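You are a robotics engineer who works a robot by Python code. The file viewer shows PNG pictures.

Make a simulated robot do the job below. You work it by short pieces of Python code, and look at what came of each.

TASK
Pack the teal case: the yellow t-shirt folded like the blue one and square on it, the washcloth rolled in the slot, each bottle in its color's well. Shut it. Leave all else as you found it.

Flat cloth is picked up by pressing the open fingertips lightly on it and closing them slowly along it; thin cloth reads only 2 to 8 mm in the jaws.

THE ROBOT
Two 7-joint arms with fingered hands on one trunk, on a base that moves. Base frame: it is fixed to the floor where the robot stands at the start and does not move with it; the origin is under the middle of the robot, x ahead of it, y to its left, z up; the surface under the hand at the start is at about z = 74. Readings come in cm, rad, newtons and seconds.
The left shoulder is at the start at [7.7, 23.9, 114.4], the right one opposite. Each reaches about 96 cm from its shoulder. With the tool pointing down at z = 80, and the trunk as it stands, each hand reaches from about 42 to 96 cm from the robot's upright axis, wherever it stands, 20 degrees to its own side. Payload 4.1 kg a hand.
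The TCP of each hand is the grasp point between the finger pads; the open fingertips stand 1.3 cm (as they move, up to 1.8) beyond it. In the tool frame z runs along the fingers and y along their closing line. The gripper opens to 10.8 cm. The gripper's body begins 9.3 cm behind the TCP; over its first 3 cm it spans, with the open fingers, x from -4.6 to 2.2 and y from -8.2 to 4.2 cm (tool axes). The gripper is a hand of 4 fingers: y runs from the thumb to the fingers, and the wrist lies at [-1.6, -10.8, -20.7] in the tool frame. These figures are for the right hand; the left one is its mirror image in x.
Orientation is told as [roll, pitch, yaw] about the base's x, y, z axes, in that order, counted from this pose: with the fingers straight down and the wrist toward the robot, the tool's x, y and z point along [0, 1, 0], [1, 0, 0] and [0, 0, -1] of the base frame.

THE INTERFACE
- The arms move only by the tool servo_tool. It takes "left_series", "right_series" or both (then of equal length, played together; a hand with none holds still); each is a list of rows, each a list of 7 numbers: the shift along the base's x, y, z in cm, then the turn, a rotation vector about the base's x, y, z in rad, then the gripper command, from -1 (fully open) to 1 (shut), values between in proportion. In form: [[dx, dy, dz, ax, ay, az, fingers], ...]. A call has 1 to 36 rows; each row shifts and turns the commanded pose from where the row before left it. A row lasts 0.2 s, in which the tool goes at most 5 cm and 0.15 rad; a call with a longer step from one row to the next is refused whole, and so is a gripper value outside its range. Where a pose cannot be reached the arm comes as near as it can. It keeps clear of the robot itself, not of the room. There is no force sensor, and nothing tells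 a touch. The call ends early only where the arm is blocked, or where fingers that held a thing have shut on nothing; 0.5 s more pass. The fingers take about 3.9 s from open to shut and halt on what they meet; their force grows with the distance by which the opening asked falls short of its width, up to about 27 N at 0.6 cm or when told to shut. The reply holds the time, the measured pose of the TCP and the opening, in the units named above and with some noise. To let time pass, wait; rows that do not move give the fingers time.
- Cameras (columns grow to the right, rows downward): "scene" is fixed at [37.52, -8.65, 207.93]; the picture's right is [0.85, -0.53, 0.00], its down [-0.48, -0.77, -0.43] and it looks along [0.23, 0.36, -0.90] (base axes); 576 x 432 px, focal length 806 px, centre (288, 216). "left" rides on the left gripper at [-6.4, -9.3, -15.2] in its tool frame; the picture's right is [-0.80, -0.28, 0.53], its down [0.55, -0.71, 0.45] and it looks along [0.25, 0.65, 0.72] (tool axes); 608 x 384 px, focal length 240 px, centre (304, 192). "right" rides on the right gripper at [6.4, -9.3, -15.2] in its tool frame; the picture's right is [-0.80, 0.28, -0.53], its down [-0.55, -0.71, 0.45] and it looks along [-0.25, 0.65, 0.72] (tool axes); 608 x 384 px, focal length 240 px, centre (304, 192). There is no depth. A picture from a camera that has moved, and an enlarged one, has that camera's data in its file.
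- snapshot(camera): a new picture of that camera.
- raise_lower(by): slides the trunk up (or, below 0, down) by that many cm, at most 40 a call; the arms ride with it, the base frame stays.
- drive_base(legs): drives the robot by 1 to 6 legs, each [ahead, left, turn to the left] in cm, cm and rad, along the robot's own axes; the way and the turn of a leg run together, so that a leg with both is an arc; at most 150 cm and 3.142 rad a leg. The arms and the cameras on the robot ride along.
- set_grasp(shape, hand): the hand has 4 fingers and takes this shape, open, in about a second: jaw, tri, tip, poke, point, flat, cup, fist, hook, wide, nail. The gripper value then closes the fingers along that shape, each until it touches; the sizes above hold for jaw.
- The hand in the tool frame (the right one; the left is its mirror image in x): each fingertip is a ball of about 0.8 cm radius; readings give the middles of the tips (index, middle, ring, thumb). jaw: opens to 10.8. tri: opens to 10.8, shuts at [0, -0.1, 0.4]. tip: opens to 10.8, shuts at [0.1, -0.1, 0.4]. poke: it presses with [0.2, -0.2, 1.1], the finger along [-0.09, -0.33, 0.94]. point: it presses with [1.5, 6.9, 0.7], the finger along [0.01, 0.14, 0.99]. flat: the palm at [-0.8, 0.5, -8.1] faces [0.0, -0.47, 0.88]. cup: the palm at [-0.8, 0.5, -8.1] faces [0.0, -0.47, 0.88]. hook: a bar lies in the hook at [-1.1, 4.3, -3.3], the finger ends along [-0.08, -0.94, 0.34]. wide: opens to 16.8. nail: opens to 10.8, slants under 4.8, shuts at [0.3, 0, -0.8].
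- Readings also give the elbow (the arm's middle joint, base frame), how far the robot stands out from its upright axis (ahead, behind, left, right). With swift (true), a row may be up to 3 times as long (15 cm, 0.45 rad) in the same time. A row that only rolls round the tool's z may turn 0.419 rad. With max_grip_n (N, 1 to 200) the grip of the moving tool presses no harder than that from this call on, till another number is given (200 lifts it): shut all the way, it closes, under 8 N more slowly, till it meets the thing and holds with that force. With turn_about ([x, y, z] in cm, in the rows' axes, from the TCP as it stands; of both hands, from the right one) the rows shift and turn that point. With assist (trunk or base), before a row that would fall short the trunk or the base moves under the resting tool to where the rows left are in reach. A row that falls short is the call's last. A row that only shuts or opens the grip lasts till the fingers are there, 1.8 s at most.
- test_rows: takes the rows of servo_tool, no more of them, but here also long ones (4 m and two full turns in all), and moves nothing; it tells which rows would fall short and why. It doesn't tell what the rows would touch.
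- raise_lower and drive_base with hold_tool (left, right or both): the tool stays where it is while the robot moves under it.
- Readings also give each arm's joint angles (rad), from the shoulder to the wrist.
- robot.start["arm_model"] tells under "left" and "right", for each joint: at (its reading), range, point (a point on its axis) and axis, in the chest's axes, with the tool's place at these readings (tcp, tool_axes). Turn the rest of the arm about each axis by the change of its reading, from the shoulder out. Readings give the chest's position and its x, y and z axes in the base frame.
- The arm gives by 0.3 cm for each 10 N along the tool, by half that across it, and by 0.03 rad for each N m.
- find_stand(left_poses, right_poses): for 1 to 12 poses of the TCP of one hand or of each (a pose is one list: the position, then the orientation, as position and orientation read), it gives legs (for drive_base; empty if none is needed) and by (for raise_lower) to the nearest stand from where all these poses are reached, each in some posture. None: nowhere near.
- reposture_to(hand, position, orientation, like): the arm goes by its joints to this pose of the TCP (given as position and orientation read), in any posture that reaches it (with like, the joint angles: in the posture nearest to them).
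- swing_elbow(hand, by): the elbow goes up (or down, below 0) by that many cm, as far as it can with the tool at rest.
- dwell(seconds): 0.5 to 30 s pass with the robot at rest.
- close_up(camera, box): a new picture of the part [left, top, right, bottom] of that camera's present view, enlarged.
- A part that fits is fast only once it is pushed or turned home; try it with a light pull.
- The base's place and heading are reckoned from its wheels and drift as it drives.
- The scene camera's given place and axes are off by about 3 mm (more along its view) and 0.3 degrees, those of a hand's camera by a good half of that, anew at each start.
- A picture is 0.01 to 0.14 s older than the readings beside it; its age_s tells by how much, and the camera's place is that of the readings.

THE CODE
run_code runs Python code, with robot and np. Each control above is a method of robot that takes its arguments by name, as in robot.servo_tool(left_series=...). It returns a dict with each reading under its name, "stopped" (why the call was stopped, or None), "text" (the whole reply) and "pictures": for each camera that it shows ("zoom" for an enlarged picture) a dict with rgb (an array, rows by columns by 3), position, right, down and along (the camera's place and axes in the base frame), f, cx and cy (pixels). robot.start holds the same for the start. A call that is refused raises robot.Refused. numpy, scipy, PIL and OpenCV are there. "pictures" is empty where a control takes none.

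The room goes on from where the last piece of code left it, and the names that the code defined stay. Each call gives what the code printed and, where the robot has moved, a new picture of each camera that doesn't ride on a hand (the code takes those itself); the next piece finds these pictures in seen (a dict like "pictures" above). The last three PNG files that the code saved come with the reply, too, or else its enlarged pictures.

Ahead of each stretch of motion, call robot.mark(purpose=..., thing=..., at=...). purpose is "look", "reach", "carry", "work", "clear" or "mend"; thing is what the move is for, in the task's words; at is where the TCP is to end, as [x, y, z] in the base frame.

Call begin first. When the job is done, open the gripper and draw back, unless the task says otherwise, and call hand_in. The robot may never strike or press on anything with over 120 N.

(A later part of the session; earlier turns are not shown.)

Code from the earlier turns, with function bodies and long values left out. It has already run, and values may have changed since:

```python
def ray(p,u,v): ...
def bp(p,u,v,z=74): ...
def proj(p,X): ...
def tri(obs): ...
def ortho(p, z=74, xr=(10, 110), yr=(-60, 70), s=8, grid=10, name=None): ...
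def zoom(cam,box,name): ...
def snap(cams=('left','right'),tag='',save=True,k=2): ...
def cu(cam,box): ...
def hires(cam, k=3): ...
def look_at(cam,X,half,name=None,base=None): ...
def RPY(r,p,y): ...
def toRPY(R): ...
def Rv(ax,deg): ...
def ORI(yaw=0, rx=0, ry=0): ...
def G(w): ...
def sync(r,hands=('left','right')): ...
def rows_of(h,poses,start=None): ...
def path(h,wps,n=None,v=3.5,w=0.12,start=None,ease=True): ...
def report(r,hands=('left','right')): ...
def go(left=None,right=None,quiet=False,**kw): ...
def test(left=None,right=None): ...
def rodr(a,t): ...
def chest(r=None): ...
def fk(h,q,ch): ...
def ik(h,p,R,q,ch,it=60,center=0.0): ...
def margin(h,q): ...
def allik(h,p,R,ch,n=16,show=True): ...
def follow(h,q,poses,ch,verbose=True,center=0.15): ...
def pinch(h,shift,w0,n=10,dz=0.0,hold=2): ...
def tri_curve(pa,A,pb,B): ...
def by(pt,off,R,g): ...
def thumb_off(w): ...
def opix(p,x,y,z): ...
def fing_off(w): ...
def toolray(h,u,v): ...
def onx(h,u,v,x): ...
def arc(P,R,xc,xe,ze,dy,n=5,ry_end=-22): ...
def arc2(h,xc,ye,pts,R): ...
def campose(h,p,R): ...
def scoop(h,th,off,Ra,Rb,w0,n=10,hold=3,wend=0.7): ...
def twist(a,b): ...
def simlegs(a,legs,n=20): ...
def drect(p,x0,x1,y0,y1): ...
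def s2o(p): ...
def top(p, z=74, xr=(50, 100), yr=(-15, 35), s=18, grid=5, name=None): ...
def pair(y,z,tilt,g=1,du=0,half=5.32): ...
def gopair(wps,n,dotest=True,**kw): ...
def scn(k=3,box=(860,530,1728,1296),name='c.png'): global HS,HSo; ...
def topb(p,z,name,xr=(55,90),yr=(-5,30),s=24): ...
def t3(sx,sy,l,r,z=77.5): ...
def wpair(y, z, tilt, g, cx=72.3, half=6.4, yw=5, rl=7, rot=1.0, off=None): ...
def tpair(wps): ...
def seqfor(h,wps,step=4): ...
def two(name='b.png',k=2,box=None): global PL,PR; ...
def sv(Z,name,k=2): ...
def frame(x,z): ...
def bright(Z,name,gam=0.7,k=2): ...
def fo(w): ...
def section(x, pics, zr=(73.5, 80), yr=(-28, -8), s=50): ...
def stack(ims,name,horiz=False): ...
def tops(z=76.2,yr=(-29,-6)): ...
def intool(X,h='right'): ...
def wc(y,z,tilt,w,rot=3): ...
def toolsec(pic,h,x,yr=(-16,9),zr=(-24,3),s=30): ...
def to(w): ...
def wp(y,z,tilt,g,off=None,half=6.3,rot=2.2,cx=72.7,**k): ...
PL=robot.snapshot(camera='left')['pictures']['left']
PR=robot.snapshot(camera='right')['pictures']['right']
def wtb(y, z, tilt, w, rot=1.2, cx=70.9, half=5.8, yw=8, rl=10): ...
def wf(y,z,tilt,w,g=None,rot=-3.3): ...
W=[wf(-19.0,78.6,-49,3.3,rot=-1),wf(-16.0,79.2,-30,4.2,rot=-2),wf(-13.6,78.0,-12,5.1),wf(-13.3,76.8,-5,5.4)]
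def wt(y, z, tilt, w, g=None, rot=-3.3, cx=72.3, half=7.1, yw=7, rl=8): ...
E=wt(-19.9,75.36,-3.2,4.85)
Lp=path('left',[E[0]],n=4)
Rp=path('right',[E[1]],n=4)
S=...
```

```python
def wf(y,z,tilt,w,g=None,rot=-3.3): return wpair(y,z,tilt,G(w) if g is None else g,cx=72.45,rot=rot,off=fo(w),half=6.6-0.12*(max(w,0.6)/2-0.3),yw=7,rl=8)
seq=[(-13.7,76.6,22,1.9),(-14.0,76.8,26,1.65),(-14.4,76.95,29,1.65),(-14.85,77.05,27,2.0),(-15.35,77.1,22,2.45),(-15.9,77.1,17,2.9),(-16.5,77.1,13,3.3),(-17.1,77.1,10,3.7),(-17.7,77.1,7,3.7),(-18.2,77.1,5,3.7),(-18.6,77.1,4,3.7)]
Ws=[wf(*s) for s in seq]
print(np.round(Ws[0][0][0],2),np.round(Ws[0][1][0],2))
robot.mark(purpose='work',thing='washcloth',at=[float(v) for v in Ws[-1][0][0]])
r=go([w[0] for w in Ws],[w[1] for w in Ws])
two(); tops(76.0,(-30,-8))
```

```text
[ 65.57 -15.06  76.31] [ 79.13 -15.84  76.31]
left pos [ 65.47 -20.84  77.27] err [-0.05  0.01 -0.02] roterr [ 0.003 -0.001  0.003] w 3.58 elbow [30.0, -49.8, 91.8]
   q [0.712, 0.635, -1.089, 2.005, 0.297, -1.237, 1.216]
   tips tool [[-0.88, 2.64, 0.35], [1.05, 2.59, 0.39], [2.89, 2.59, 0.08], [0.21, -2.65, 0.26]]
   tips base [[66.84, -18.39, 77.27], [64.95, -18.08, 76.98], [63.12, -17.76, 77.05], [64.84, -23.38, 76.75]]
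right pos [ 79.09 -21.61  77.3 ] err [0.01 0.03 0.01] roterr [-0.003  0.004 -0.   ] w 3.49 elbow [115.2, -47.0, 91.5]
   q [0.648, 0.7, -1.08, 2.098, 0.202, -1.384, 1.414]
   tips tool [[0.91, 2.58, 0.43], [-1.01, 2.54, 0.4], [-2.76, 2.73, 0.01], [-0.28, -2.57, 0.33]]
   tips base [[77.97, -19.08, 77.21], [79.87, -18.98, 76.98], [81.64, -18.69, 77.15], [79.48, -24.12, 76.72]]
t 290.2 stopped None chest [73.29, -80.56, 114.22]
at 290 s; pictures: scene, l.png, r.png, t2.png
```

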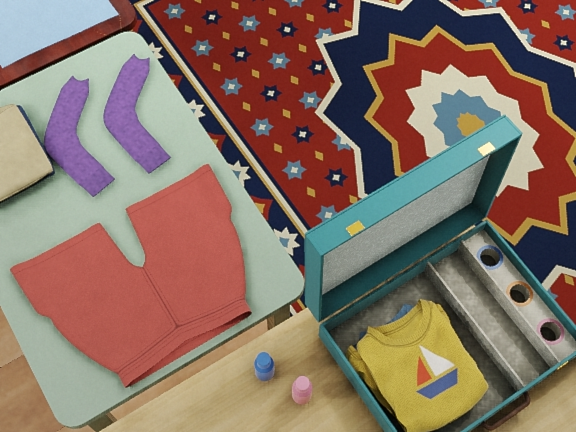

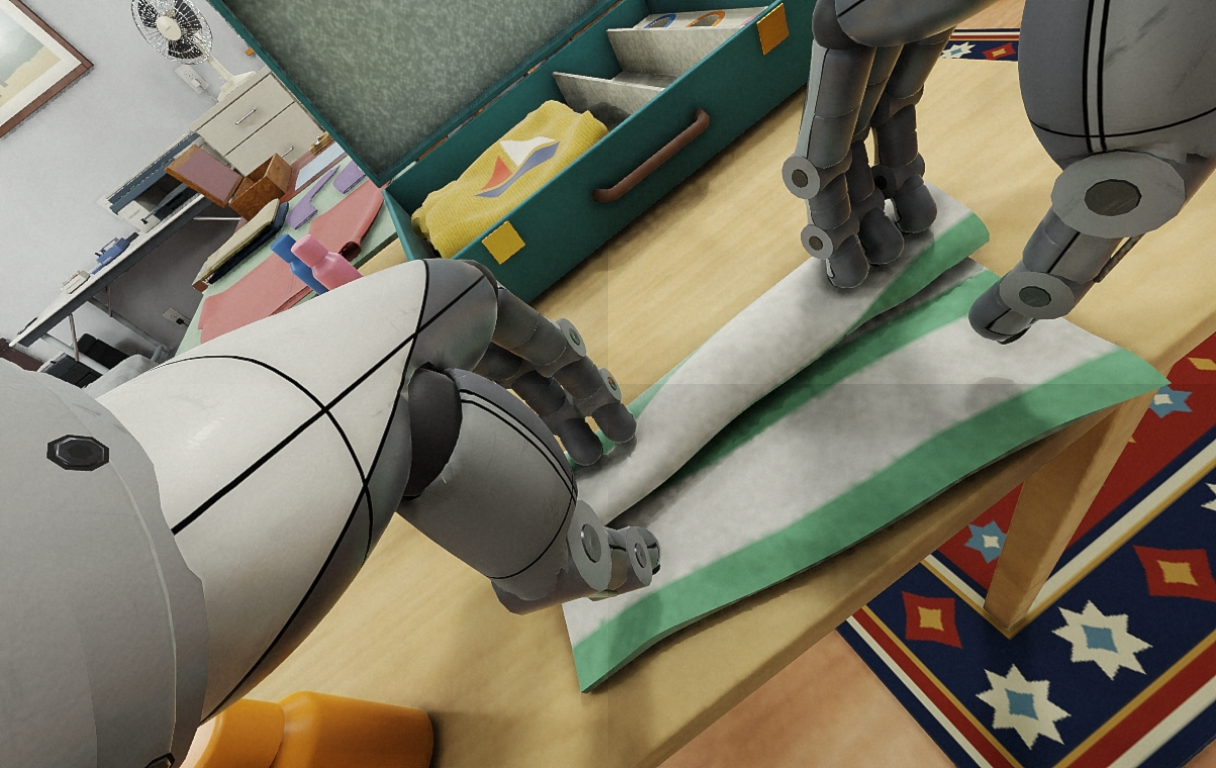

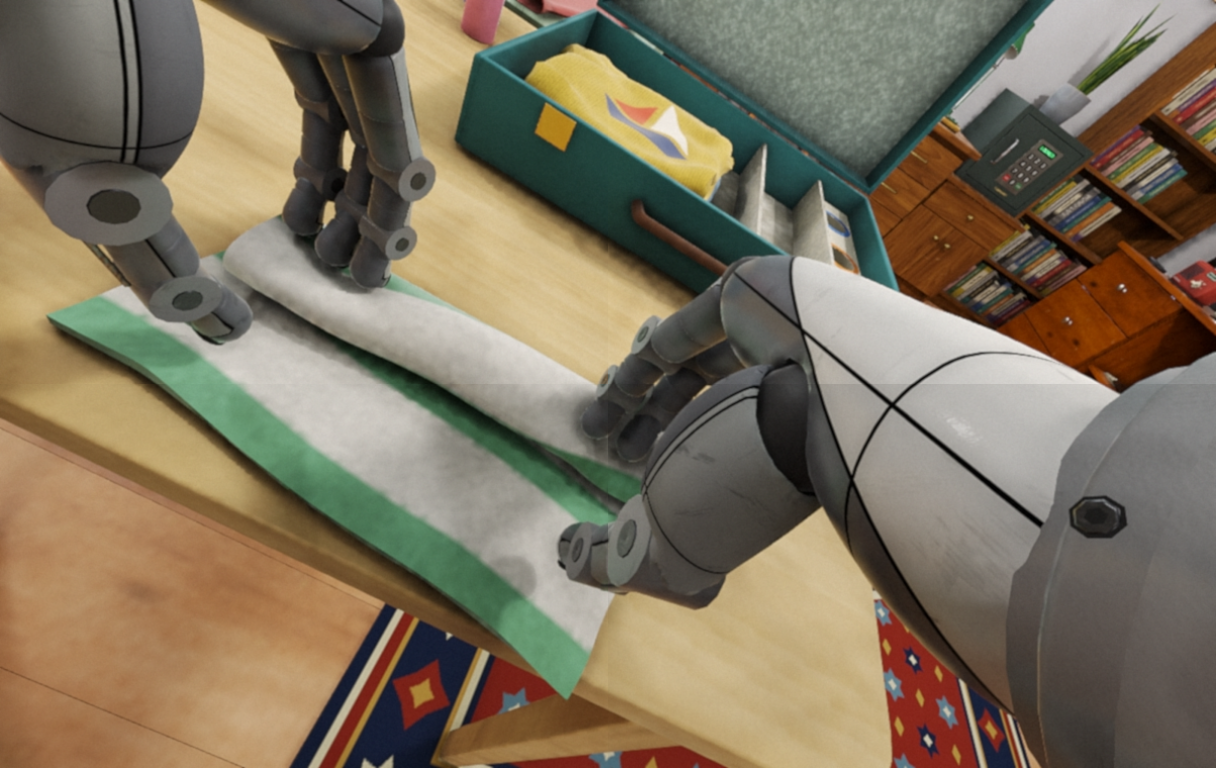

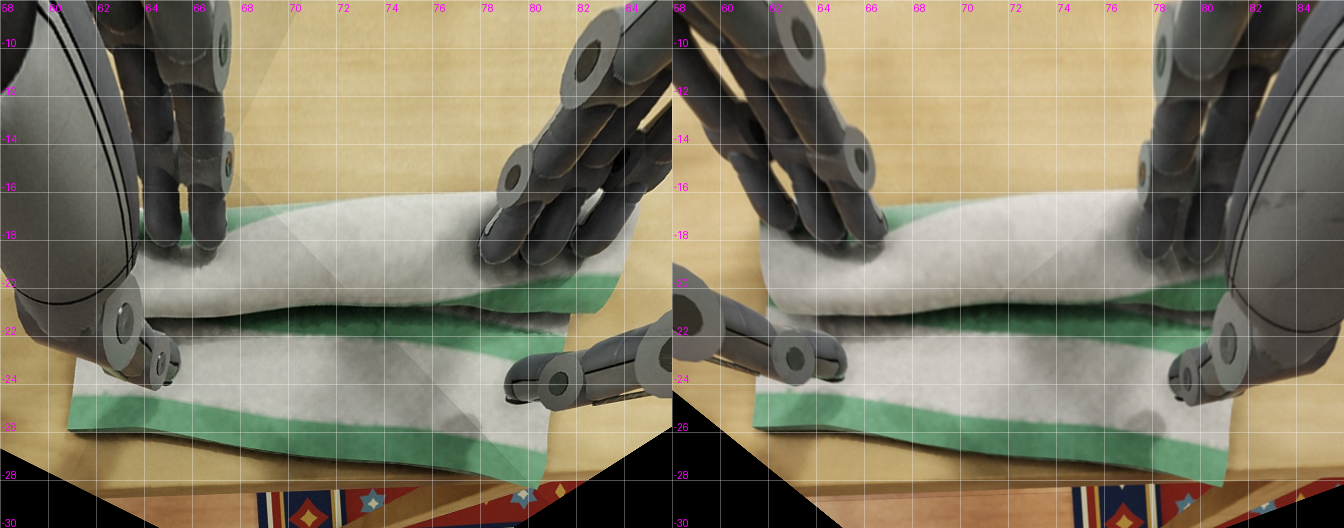

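```python
def Rh(tilt,h='right',rot=0,yw=7,rl=8): return wpair(0,0,tilt,0,rot=rot,yw=yw,rl=rl)[0 if h=='left' else 1][1]
def hp(h,x,y,z,tilt,w,ref='f',g=None,rot=0,**k):
    R=Rh(tilt,h,rot,**k); o=fo(w) if ref=='f' else to(w)
    p=np.array([x,y,z])-R@o; p[0]=x
    return (p,R,G(w) if g is None else g)
X=79.5
Rp=path('right',[hp('right',79.2,-18.7,78.6,3,4.1,rot=-3),hp('right',X,-15.6,78.2,-1,5.1,rot=-2),hp('right',X,-14.8,76.3,-3,5.6,rot=-2),hp('right',X,-21.95,75.36,-3,5.6,'t',rot=-2)],n=8)
S=[(-21.4,-3.2,5.1),(-20.75,-3.4,4.6),(-20.1,-3.6,4.1),(-19.45,-3,3.6),(-18.8,-1,3.1),(-18.15,3,2.6),(-17.55,8,2.15),(-17.0,14,1.75),(-16.6,19,1.4),(-16.5,21,1.4)]
Rp+=[hp('right',X,y,75.33,t,w,'t',rot=-1) for y,t,w in S]
robot.mark(purpose='work',thing='washcloth',at=[float(v) for v in Rp[-1][0]])
t=test(None,Rp)
if 'every row' in t['text']:
    r=go(None,Rp); two()
```

```text
every row is in reach
right fingertips at the last pose, as now bent (base frame): [[78.3, -12.8, 76.8], [80.2, -12.5, 76.7], [82.0, -12.3, 76.9], [79.9, -17.5, 74.9]]
right pos [ 79.47 -15.26  76.16] err [-0.03  0.01  0.01] roterr [ 0.     0.    -0.002] w 1.67 elbow [114.4, -48.9, 89.1]
   q [0.578, 0.658, -1.079, 1.89, -0.173, -1.112, 1.412]
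   tips tool [[0.78, 1.34, 0.39], [-0.91, 1.63, 0.47], [-2.75, 1.24, -0.05], [0.13, -0.87, 0.13]]
   tips base [[78.51, -14.0, 76.36], [80.14, -13.46, 76.25], [82.06, -13.74, 76.43], [79.41, -16.03, 75.73]]
t 294.3 stopped None chest [73.29, -80.56, 114.22]
at 294 s; pictures: scene, l.png, r.png
```

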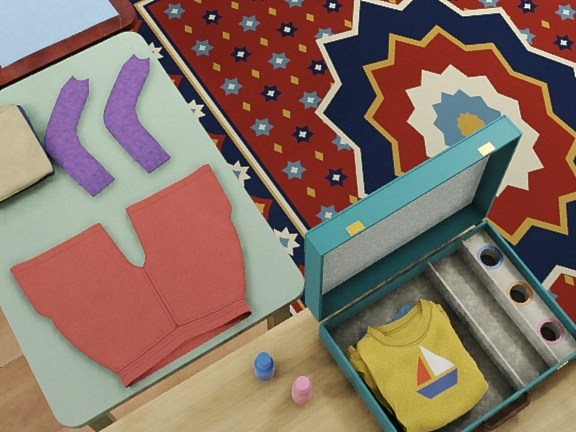

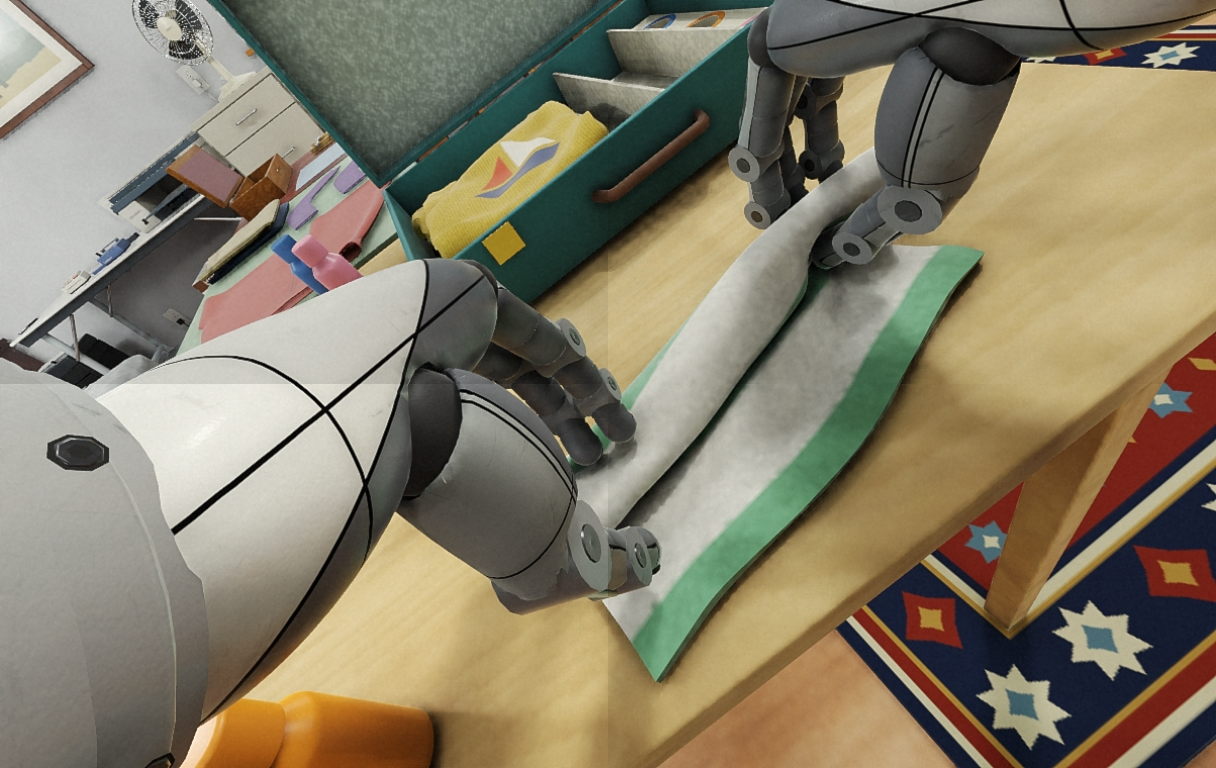

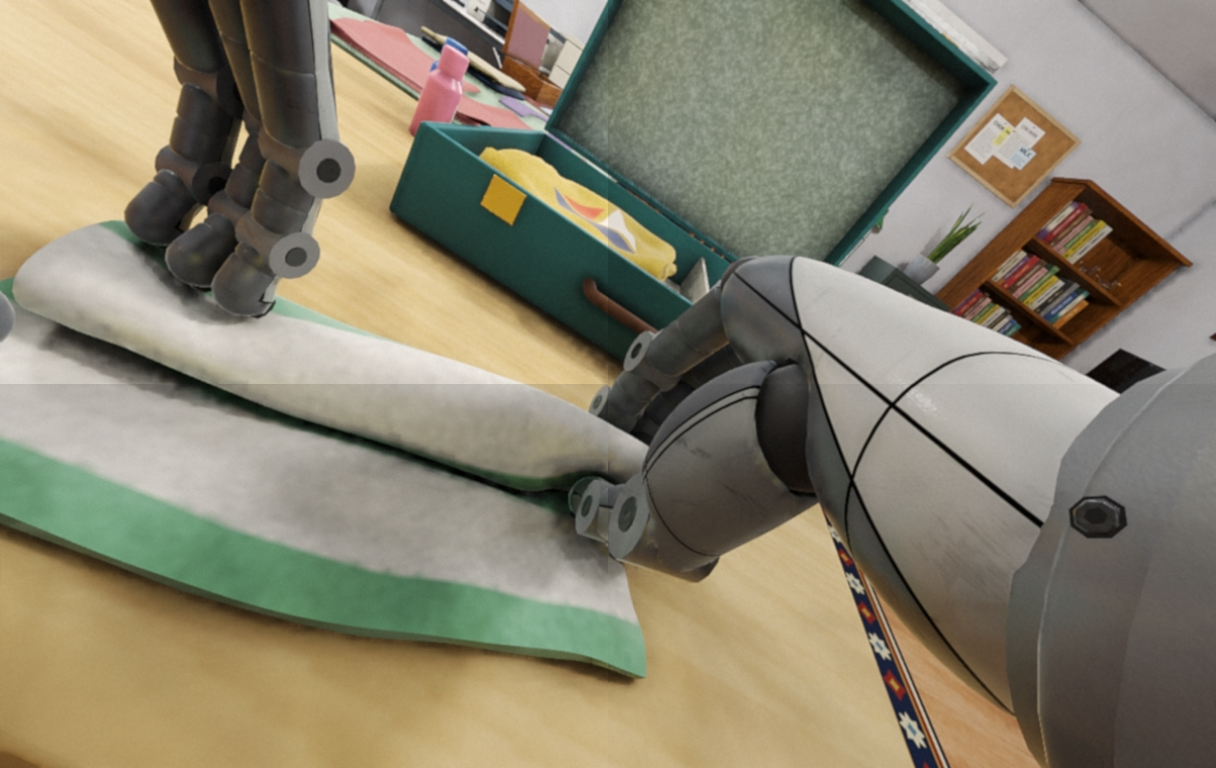

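```python
stack([top(PL,74.45,(58,88),(-28,-8),s=24,grid=2),top(PL,76.8,(58,88),(-28,-8),s=24,grid=2)],'t2.png',True)
stack(section(78,[PL],yr=(-24,-8))+section(72,[PL,PR],yr=(-24,-8)),'s.png')
```

```text
at 294 s; pictures: t2.png, s.png
```

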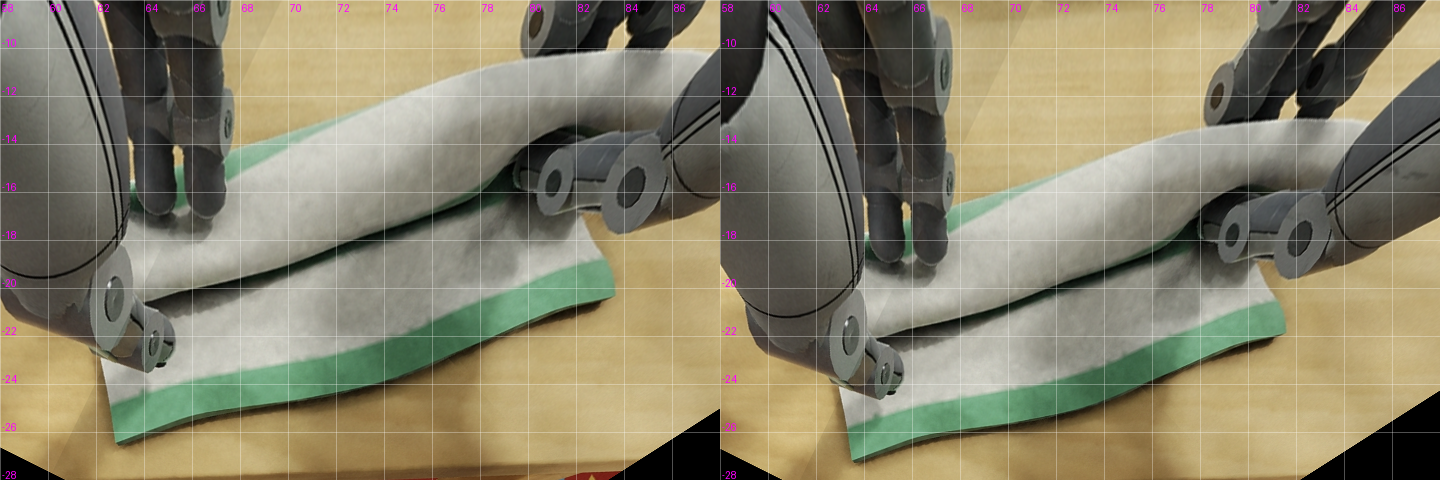

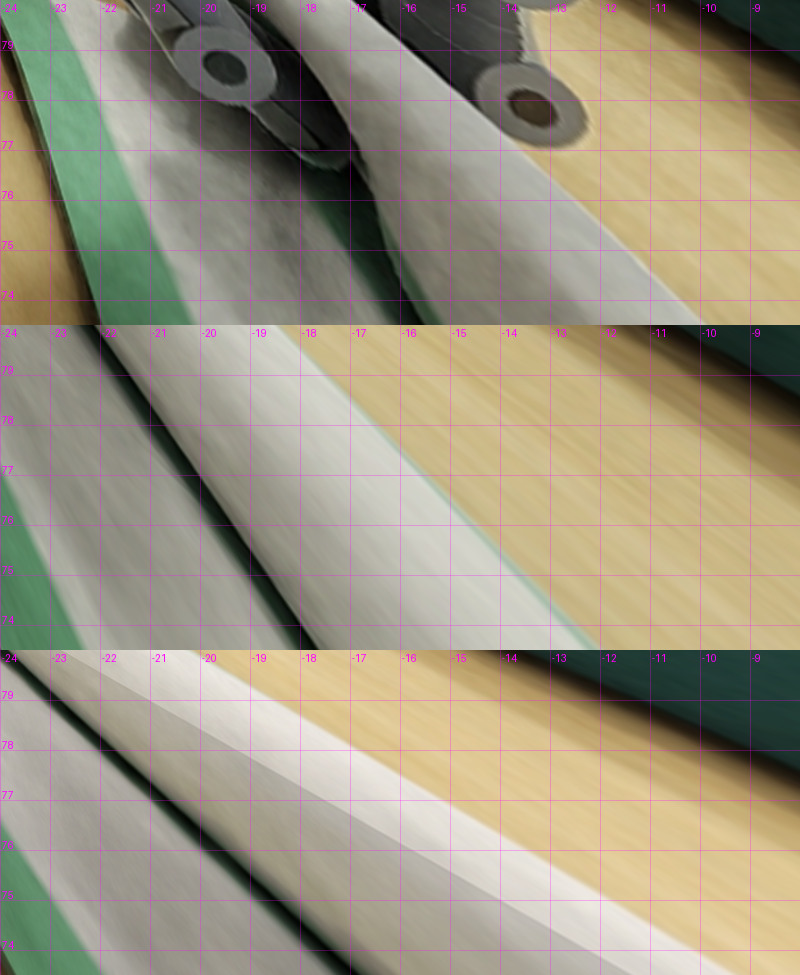

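```python
seq=[(-13.85,76.8,28,1.45),(-13.95,77.2,35,1.6),(-14.1,77.6,41,1.8),(-14.35,77.75,41,1.9),(-14.8,77.8,37,2.15),(-15.4,77.8,30,2.5),(-16.0,77.7,23,2.9),(-16.6,77.55,17,3.3),(-17.2,77.4,12,3.7),(-17.7,77.25,8,3.7),(-18.0,77.2,6,3.7)]
Rp=[hp('right',X,y,z,t,w,'f',rot=-1+0.4*i) for i,(y,z,t,w) in enumerate(seq)]
robot.mark(purpose='work',thing='washcloth',at=[float(v) for v in Rp[-1][0]])
r=go(None,Rp); two(); tops(76.0,(-30,-8))
```

```text
right pos [ 79.55 -20.58  77.3 ] err [0.05 0.05 0.01] roterr [ 0.001 -0.002  0.004] w 3.71 elbow [116.6, -47.4, 92.2]
   q [0.642, 0.74, -1.072, 2.08, 0.213, -1.255, 1.312]
   tips tool [[0.77, 2.61, 0.38], [-1.06, 2.62, 0.36], [-2.81, 2.57, 0.09], [-0.25, -2.72, 0.29]]
   tips base [[78.29, -18.14, 77.34], [80.07, -17.78, 77.13], [81.82, -17.52, 77.18], [80.23, -23.16, 76.65]]
t 296.8 stopped None chest [73.3, -80.55, 114.19]
at 297 s; pictures: scene, l.png, r.png, t2.png
```

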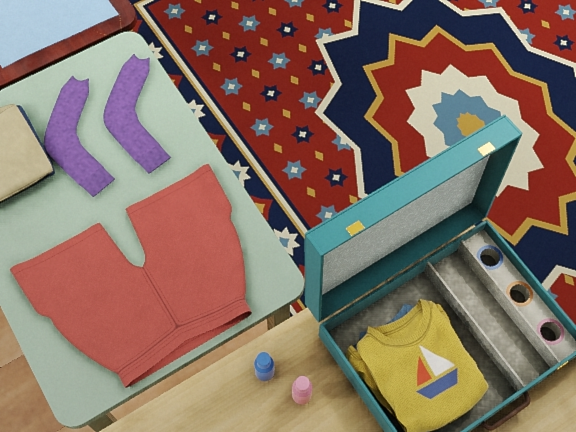

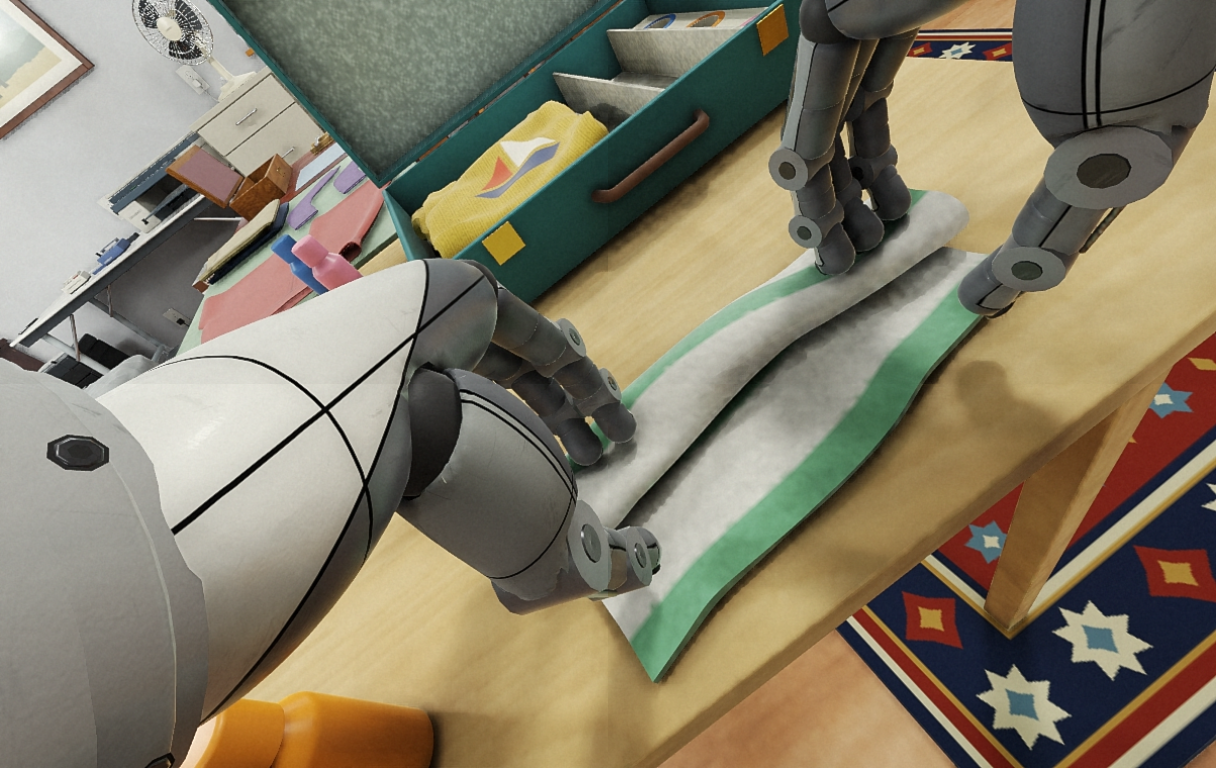

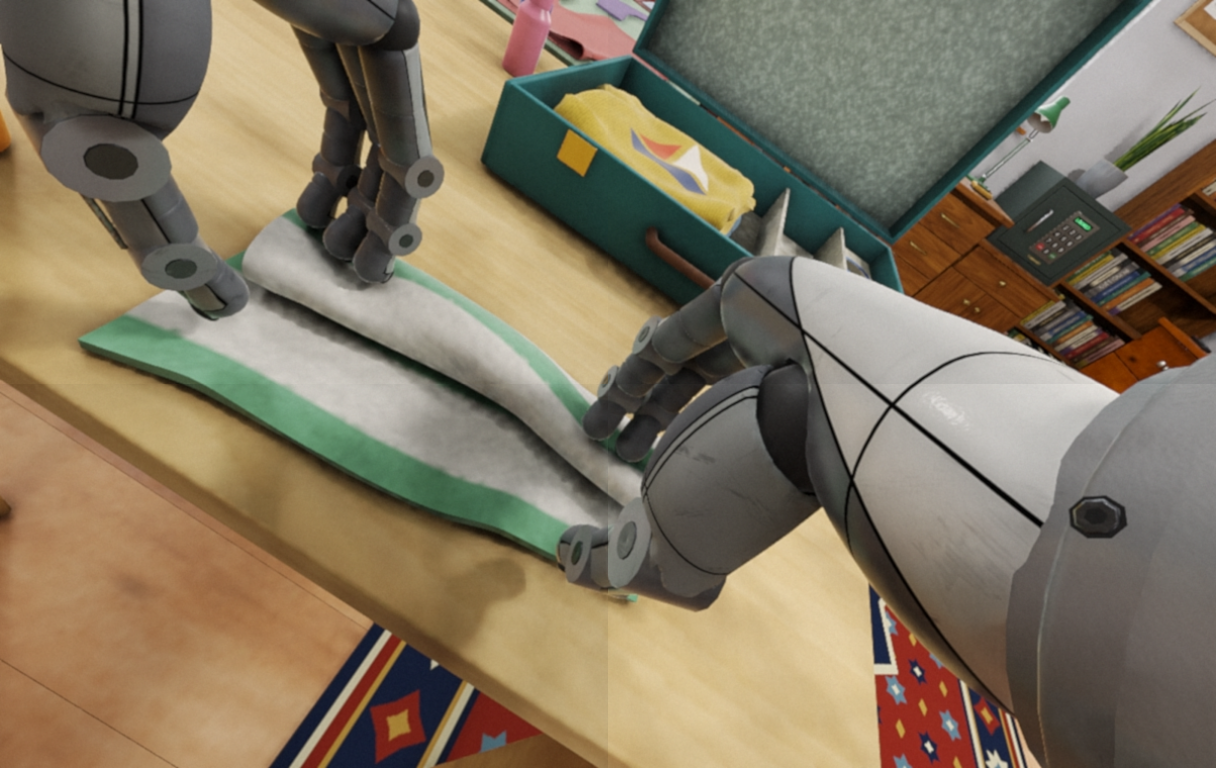

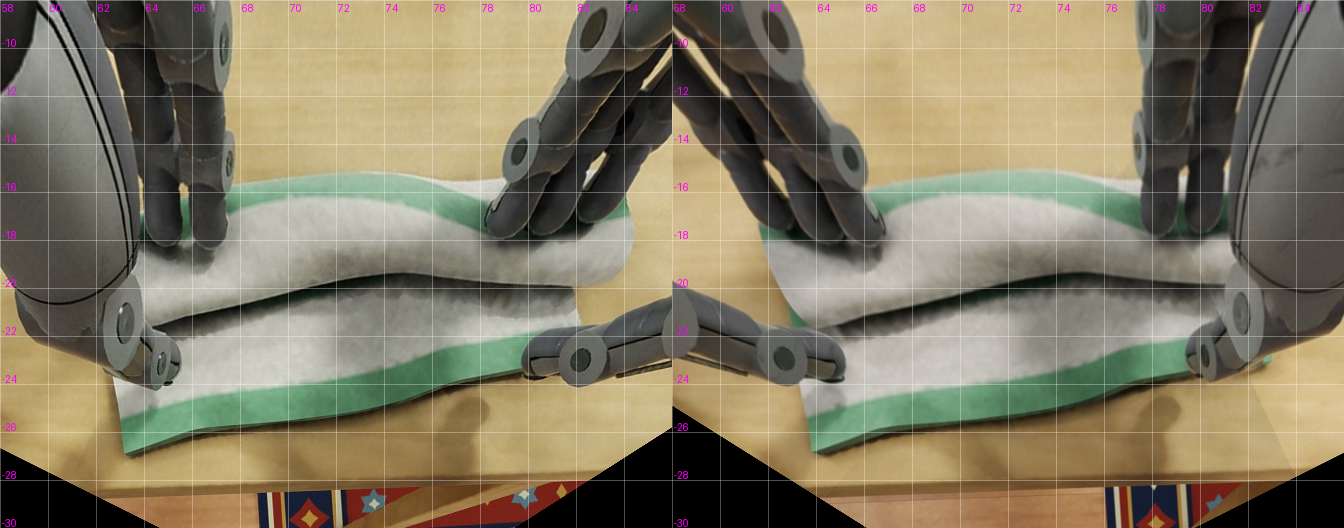

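```python
Lp=path('left',[hp('left',65.5,-20.0,77.1,-3,3.7,rot=0),hp('left',65.6,-22.3,77.15,-16,3.7,rot=3)],n=10)
Rp=path('right',[hp('right',79.3,-19.6,77.15,-2,3.7,rot=3),hp('right',79.1,-21.5,77.2,-15,3.7,rot=3)],n=10)
robot.mark(purpose='work',thing='washcloth',at=[float(v) for v in Rp[-1][0]])
r=go(Lp,Rp); two(); tops(76.0,(-30,-8))
```

```text
left pos [ 65.56 -24.68  78.3 ] err [-0.04  0.06  0.07] roterr [ 0.002 -0.002  0.004] w 3.58 elbow [31.2, -47.1, 93.9]
   q [0.798, 0.614, -1.011, 2.028, 0.7, -1.496, 1.292]
   tips tool [[-0.88, 2.64, 0.35], [1.05, 2.59, 0.39], [2.89, 2.59, 0.08], [0.21, -2.65, 0.26]]
   tips base [[66.66, -22.25, 77.44], [64.76, -22.26, 77.09], [62.9, -22.13, 77.08], [65.21, -27.3, 78.69]]
right pos [ 79.13 -23.88  78.3 ] err [0.03 0.04 0.06] roterr [-0.001  0.007  0.001] w 3.71 elbow [115.7, -43.9, 95.6]
   q [0.768, 0.749, -1.009, 2.087, 0.724, -1.419, 1.281]
   tips tool [[0.77, 2.61, 0.38], [-1.06, 2.62, 0.36], [-2.81, 2.57, 0.09], [-0.25, -2.72, 0.29]]
   tips base [[77.87, -21.59, 77.44], [79.66, -21.33, 77.14], [81.41, -21.07, 77.11], [79.81, -26.52, 78.63]]
t 299.3 stopped None chest [73.3, -80.54, 114.2]
at 299 s; pictures: scene, l.png, r.png, t2.png
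```

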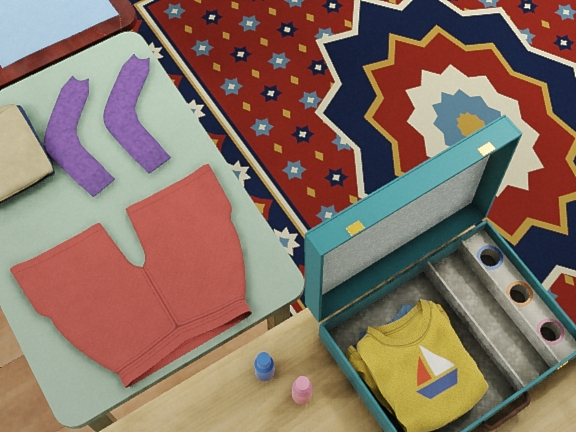

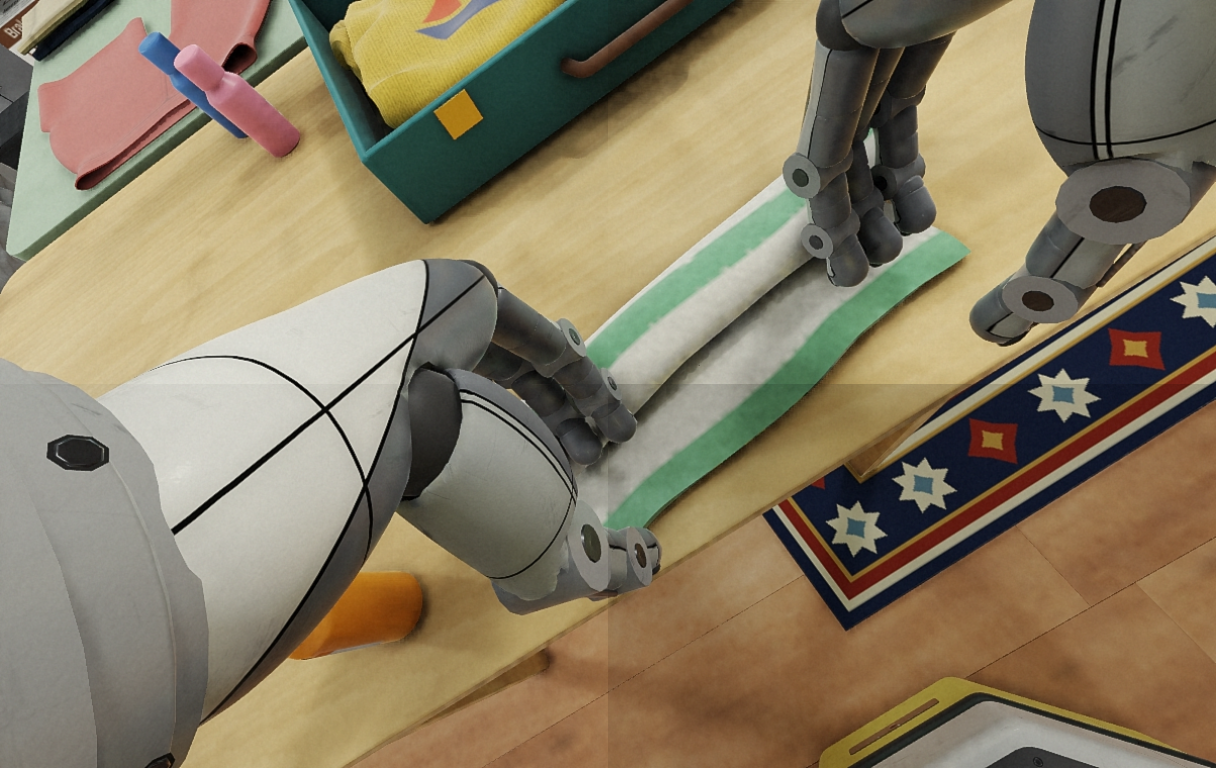

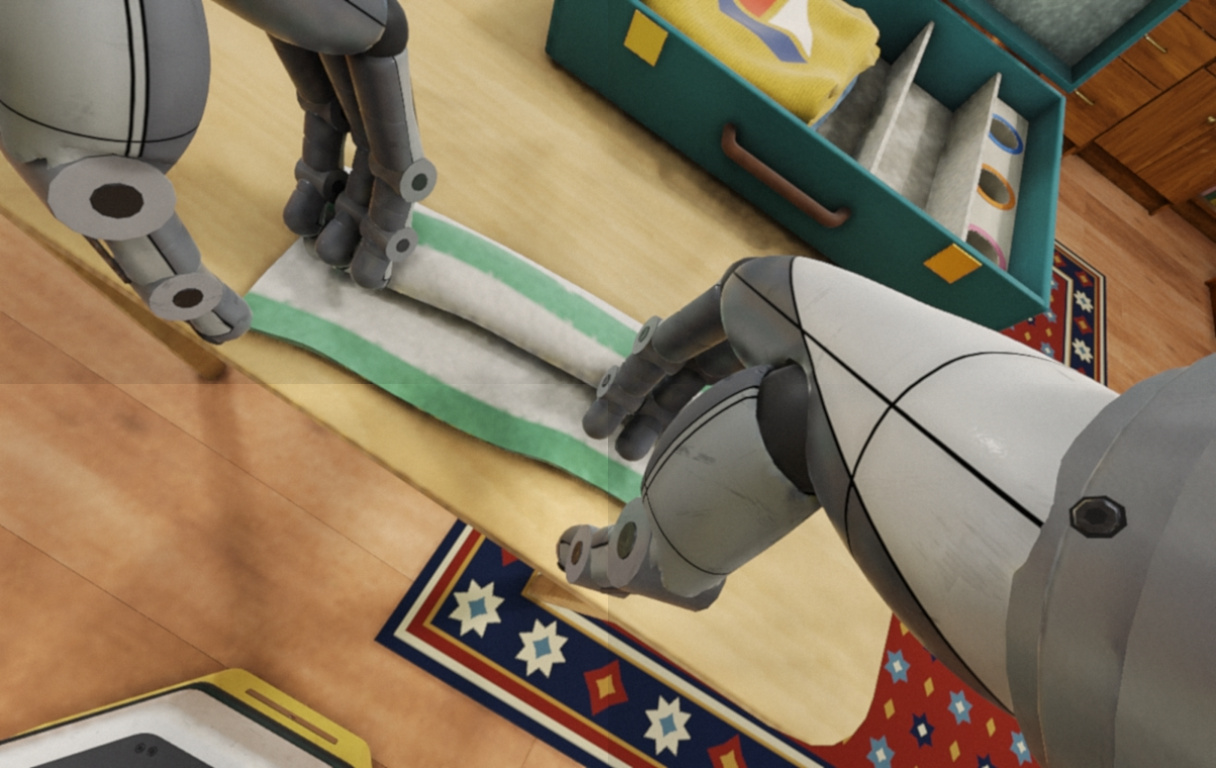

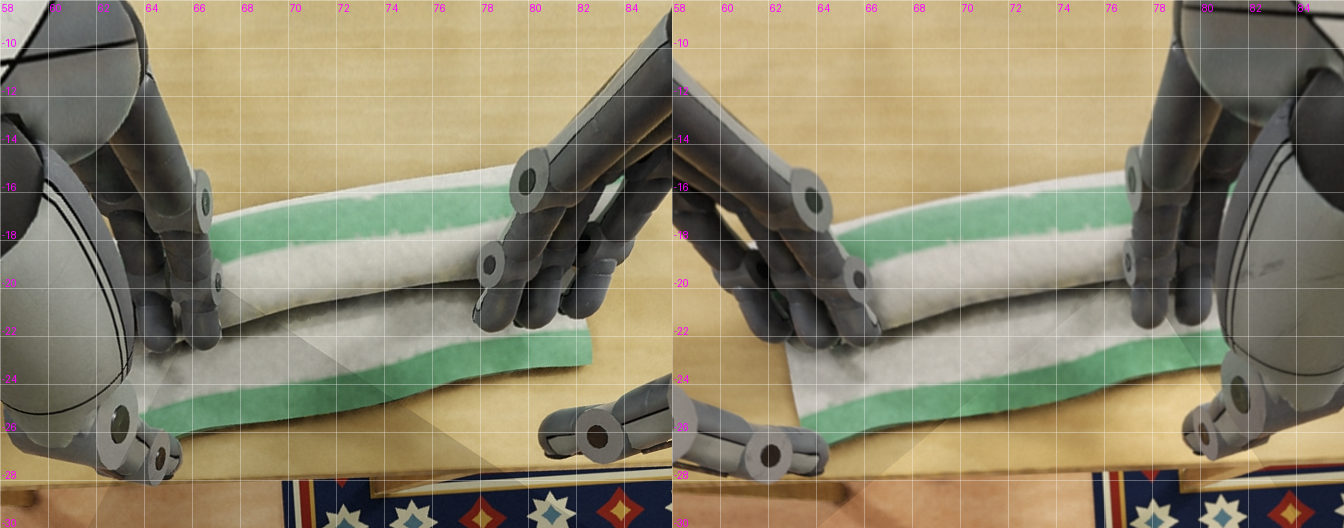

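```python
XL,XR=66.3,79.1
Lp=path('left',[hp('left',65.8,-21.8,78.7,-13,4.2,rot=5),hp('left',XL,-17.3,78.6,-6,5.0,rot=9),hp('left',XL,-15.9,76.9,-4,5.4,rot=10),hp('left',XL,-22.85,75.5,-4,5.4,'t',rot=10)],n=9)
Rp=path('right',[hp('right',XR,-20.6,78.7,-12,4.2,rot=5),hp('right',XR,-15.2,78.6,-6,5.0,rot=7),hp('right',XR,-13.6,76.9,-4,5.4,rot=8),hp('right',XR,-20.5,75.5,-4,5.4,'t',rot=8)],n=9)
ws=[4.9,4.4,3.9,3.4,2.9,2.45,2.05,1.75,1.6,1.6]; ts=[-4.3,-4.7,-4.5,-3,0,4,9,14,19,22]
for i,(w,t) in enumerate(zip(ws,ts)):
    s=min(1,(5.4-w)/3.8)*0.96+0.04*(i==9)
    Lp.append(hp('left',XL,-22.85+s*5.6,75.48,t,w,'t',rot=10-6*s)); Rp.append(hp('right',XR,-20.5+s*4.0,75.48,t,w,'t',rot=8-4*s))
robot.mark(purpose='work',thing='washcloth',at=[float(v) for v in Rp[-1][0]])
t=test(Lp,Rp)
if 'every row' in t['text']:
    r=go(Lp,Rp); two(); tops(74.45,(-28,-8))
```

```text
every row is in reach
left fingertips at the last pose, as now bent (base frame): [[67.3, -13.5, 77.1], [65.4, -13.3, 76.9], [63.6, -13.2, 77.1], [65.9, -18.2, 75.1]]
right fingertips at the last pose, as now bent (base frame): [[77.8, -12.8, 77.1], [79.5, -12.4, 77.0], [81.3, -12.1, 77.1], [79.7, -17.4, 75.1]]
left pos [ 66.29 -15.93  76.34] err [-0.01  0.01 -0.02] roterr [ 0.003 -0.002  0.002] w 1.48 elbow [32.6, -50.8, 88.9]
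   q [0.665, 0.552, -1.169, 1.824, -0.195, -1.127, 1.44]
   tips tool [[-0.91, 1.42, 0.42], [0.99, 1.43, 0.36], [2.8, 1.18, 0.07], [-0.1, -1.09, 0.21]]
   tips base [[67.32, -14.55, 76.59], [65.43, -14.38, 76.49], [63.58, -14.56, 76.5], [66.35, -16.86, 75.73]]
right pos [ 79.08 -15.15  76.44] err [-0.02  0.06  0.08] roterr [ 0.    -0.    -0.004] w 1.69 elbow [114.7, -49.8, 88.4]
   q [0.546, 0.656, -1.03, 1.89, -0.157, -1.019, 1.314]
   tips tool [[0.91, 1.33, 0.27], [-1.08, 1.44, 0.28], [-2.82, 1.26, -0.04], [0.27, -0.7, -0.01]]
   tips base [[77.91, -14.06, 76.78], [79.82, -13.5, 76.65], [81.59, -13.38, 76.73], [78.95, -15.85, 76.2]]
t 303.8 stopped None chest [73.31, -80.55, 114.17]
at 304 s; pictures: scene, l.png, r.png, t2.png
```

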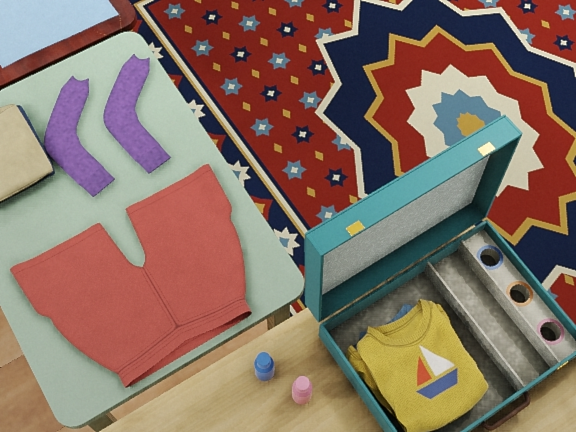

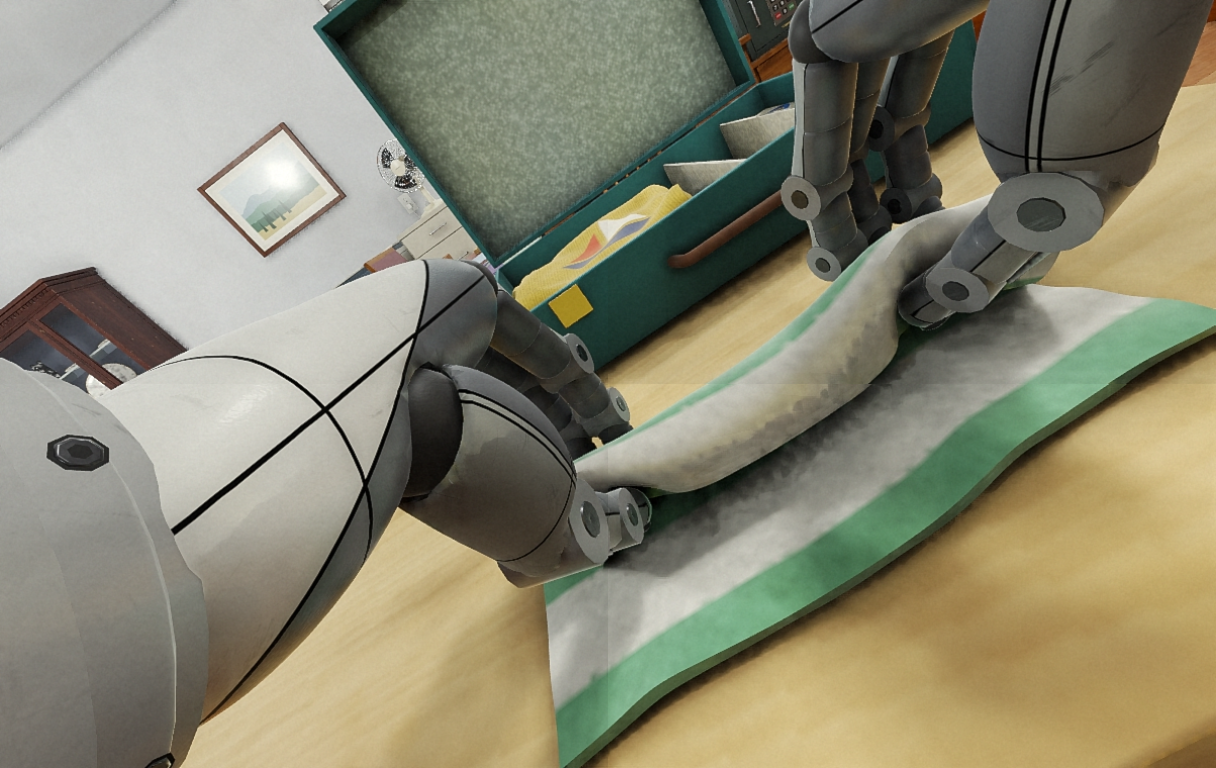

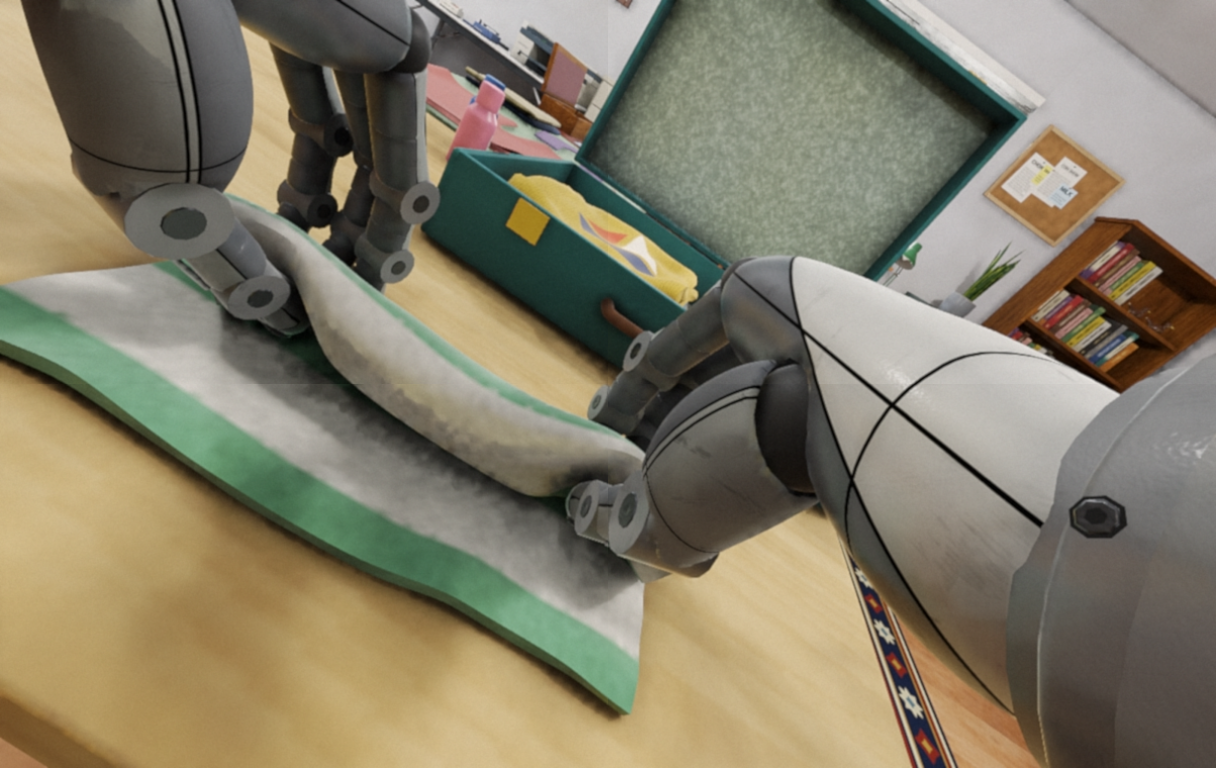

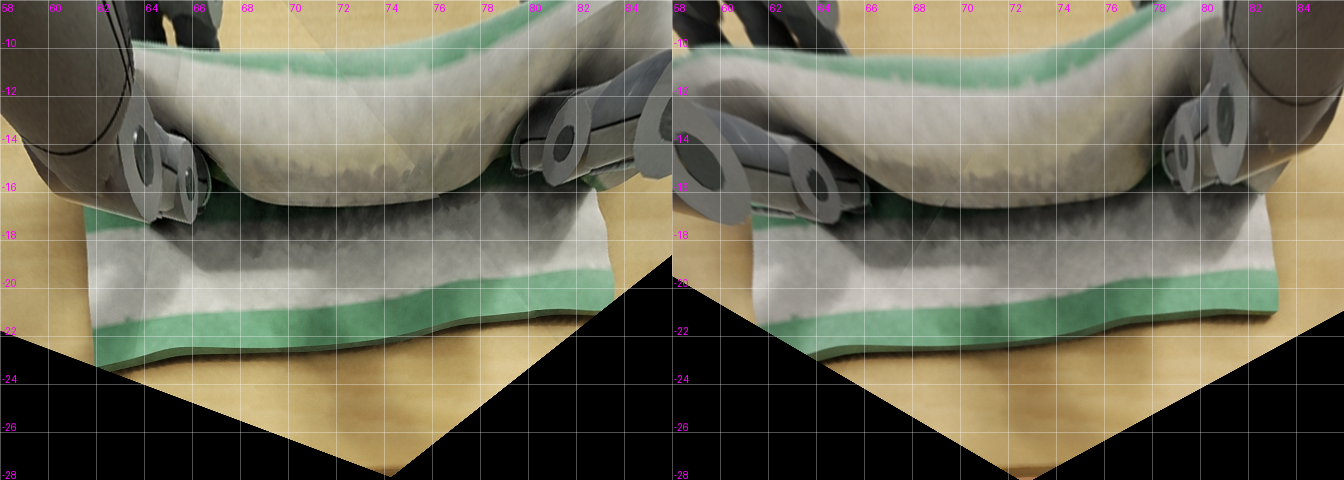

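```python
seq=[(-13.75,76.95,28,1.6),(-13.9,77.35,35,1.6),(-14.1,77.7,41,1.8),(-14.35,77.9,42,1.9),(-14.8,77.95,38,2.2),(-15.4,77.95,31,2.6),(-16.0,77.85,24,3.0),(-16.6,77.7,18,3.4),(-17.2,77.55,13,3.8),(-17.8,77.4,9,4.1),(-18.3,77.28,6,4.1),(-18.7,77.2,4,4.1)]
Rp=[hp('right',XR,y,z,t,w,'f',rot=4) for y,z,t,w in seq]
Lp=[hp('left',XL,y-0.75-0.25*i/11,z,t,w,'f',rot=4) for i,(y,z,t,w) in enumerate(seq)]
robot.mark(purpose='work',thing='washcloth',at=[float(v) for v in Rp[-1][0]])
r=go(Lp,Rp); two(); tops(76.0,(-28,-8))
```

```text
left pos [ 66.27 -22.59  77.43] err [-0.03 -0.02  0.06] roterr [ 0.008 -0.001  0.001] w 3.92 elbow [31.7, -50.4, 89.9]
   q [0.679, 0.579, -1.096, 2.047, 0.192, -1.388, 1.332]
   tips tool [[-0.87, 2.84, 0.34], [0.97, 2.83, 0.42], [2.77, 2.88, 0.12], [0.16, -2.8, 0.34]]
   tips base [[67.32, -19.79, 77.47], [65.51, -19.68, 77.15], [63.69, -19.54, 77.22], [66.02, -25.33, 76.81]]
right pos [ 79.13 -21.47  77.41] err [0.03 0.04 0.04] roterr [0.002 0.004 0.001] w 4.07 elbow [115.8, -48.1, 90.7]
   q [0.606, 0.705, -1.007, 2.098, 0.255, -1.295, 1.239]
   tips tool [[0.72, 2.8, 0.38], [-0.9, 2.88, 0.34], [-2.77, 2.88, 0.04], [-0.2, -2.79, 0.25]]
   tips base [[77.84, -18.85, 77.38], [79.41, -18.45, 77.21], [81.26, -18.1, 77.26], [79.82, -24.14, 76.89]]
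t 307.3 stopped None chest [73.31, -80.57, 114.12]
at 307 s; pictures: scene, l.png, r.png, t2.png
```

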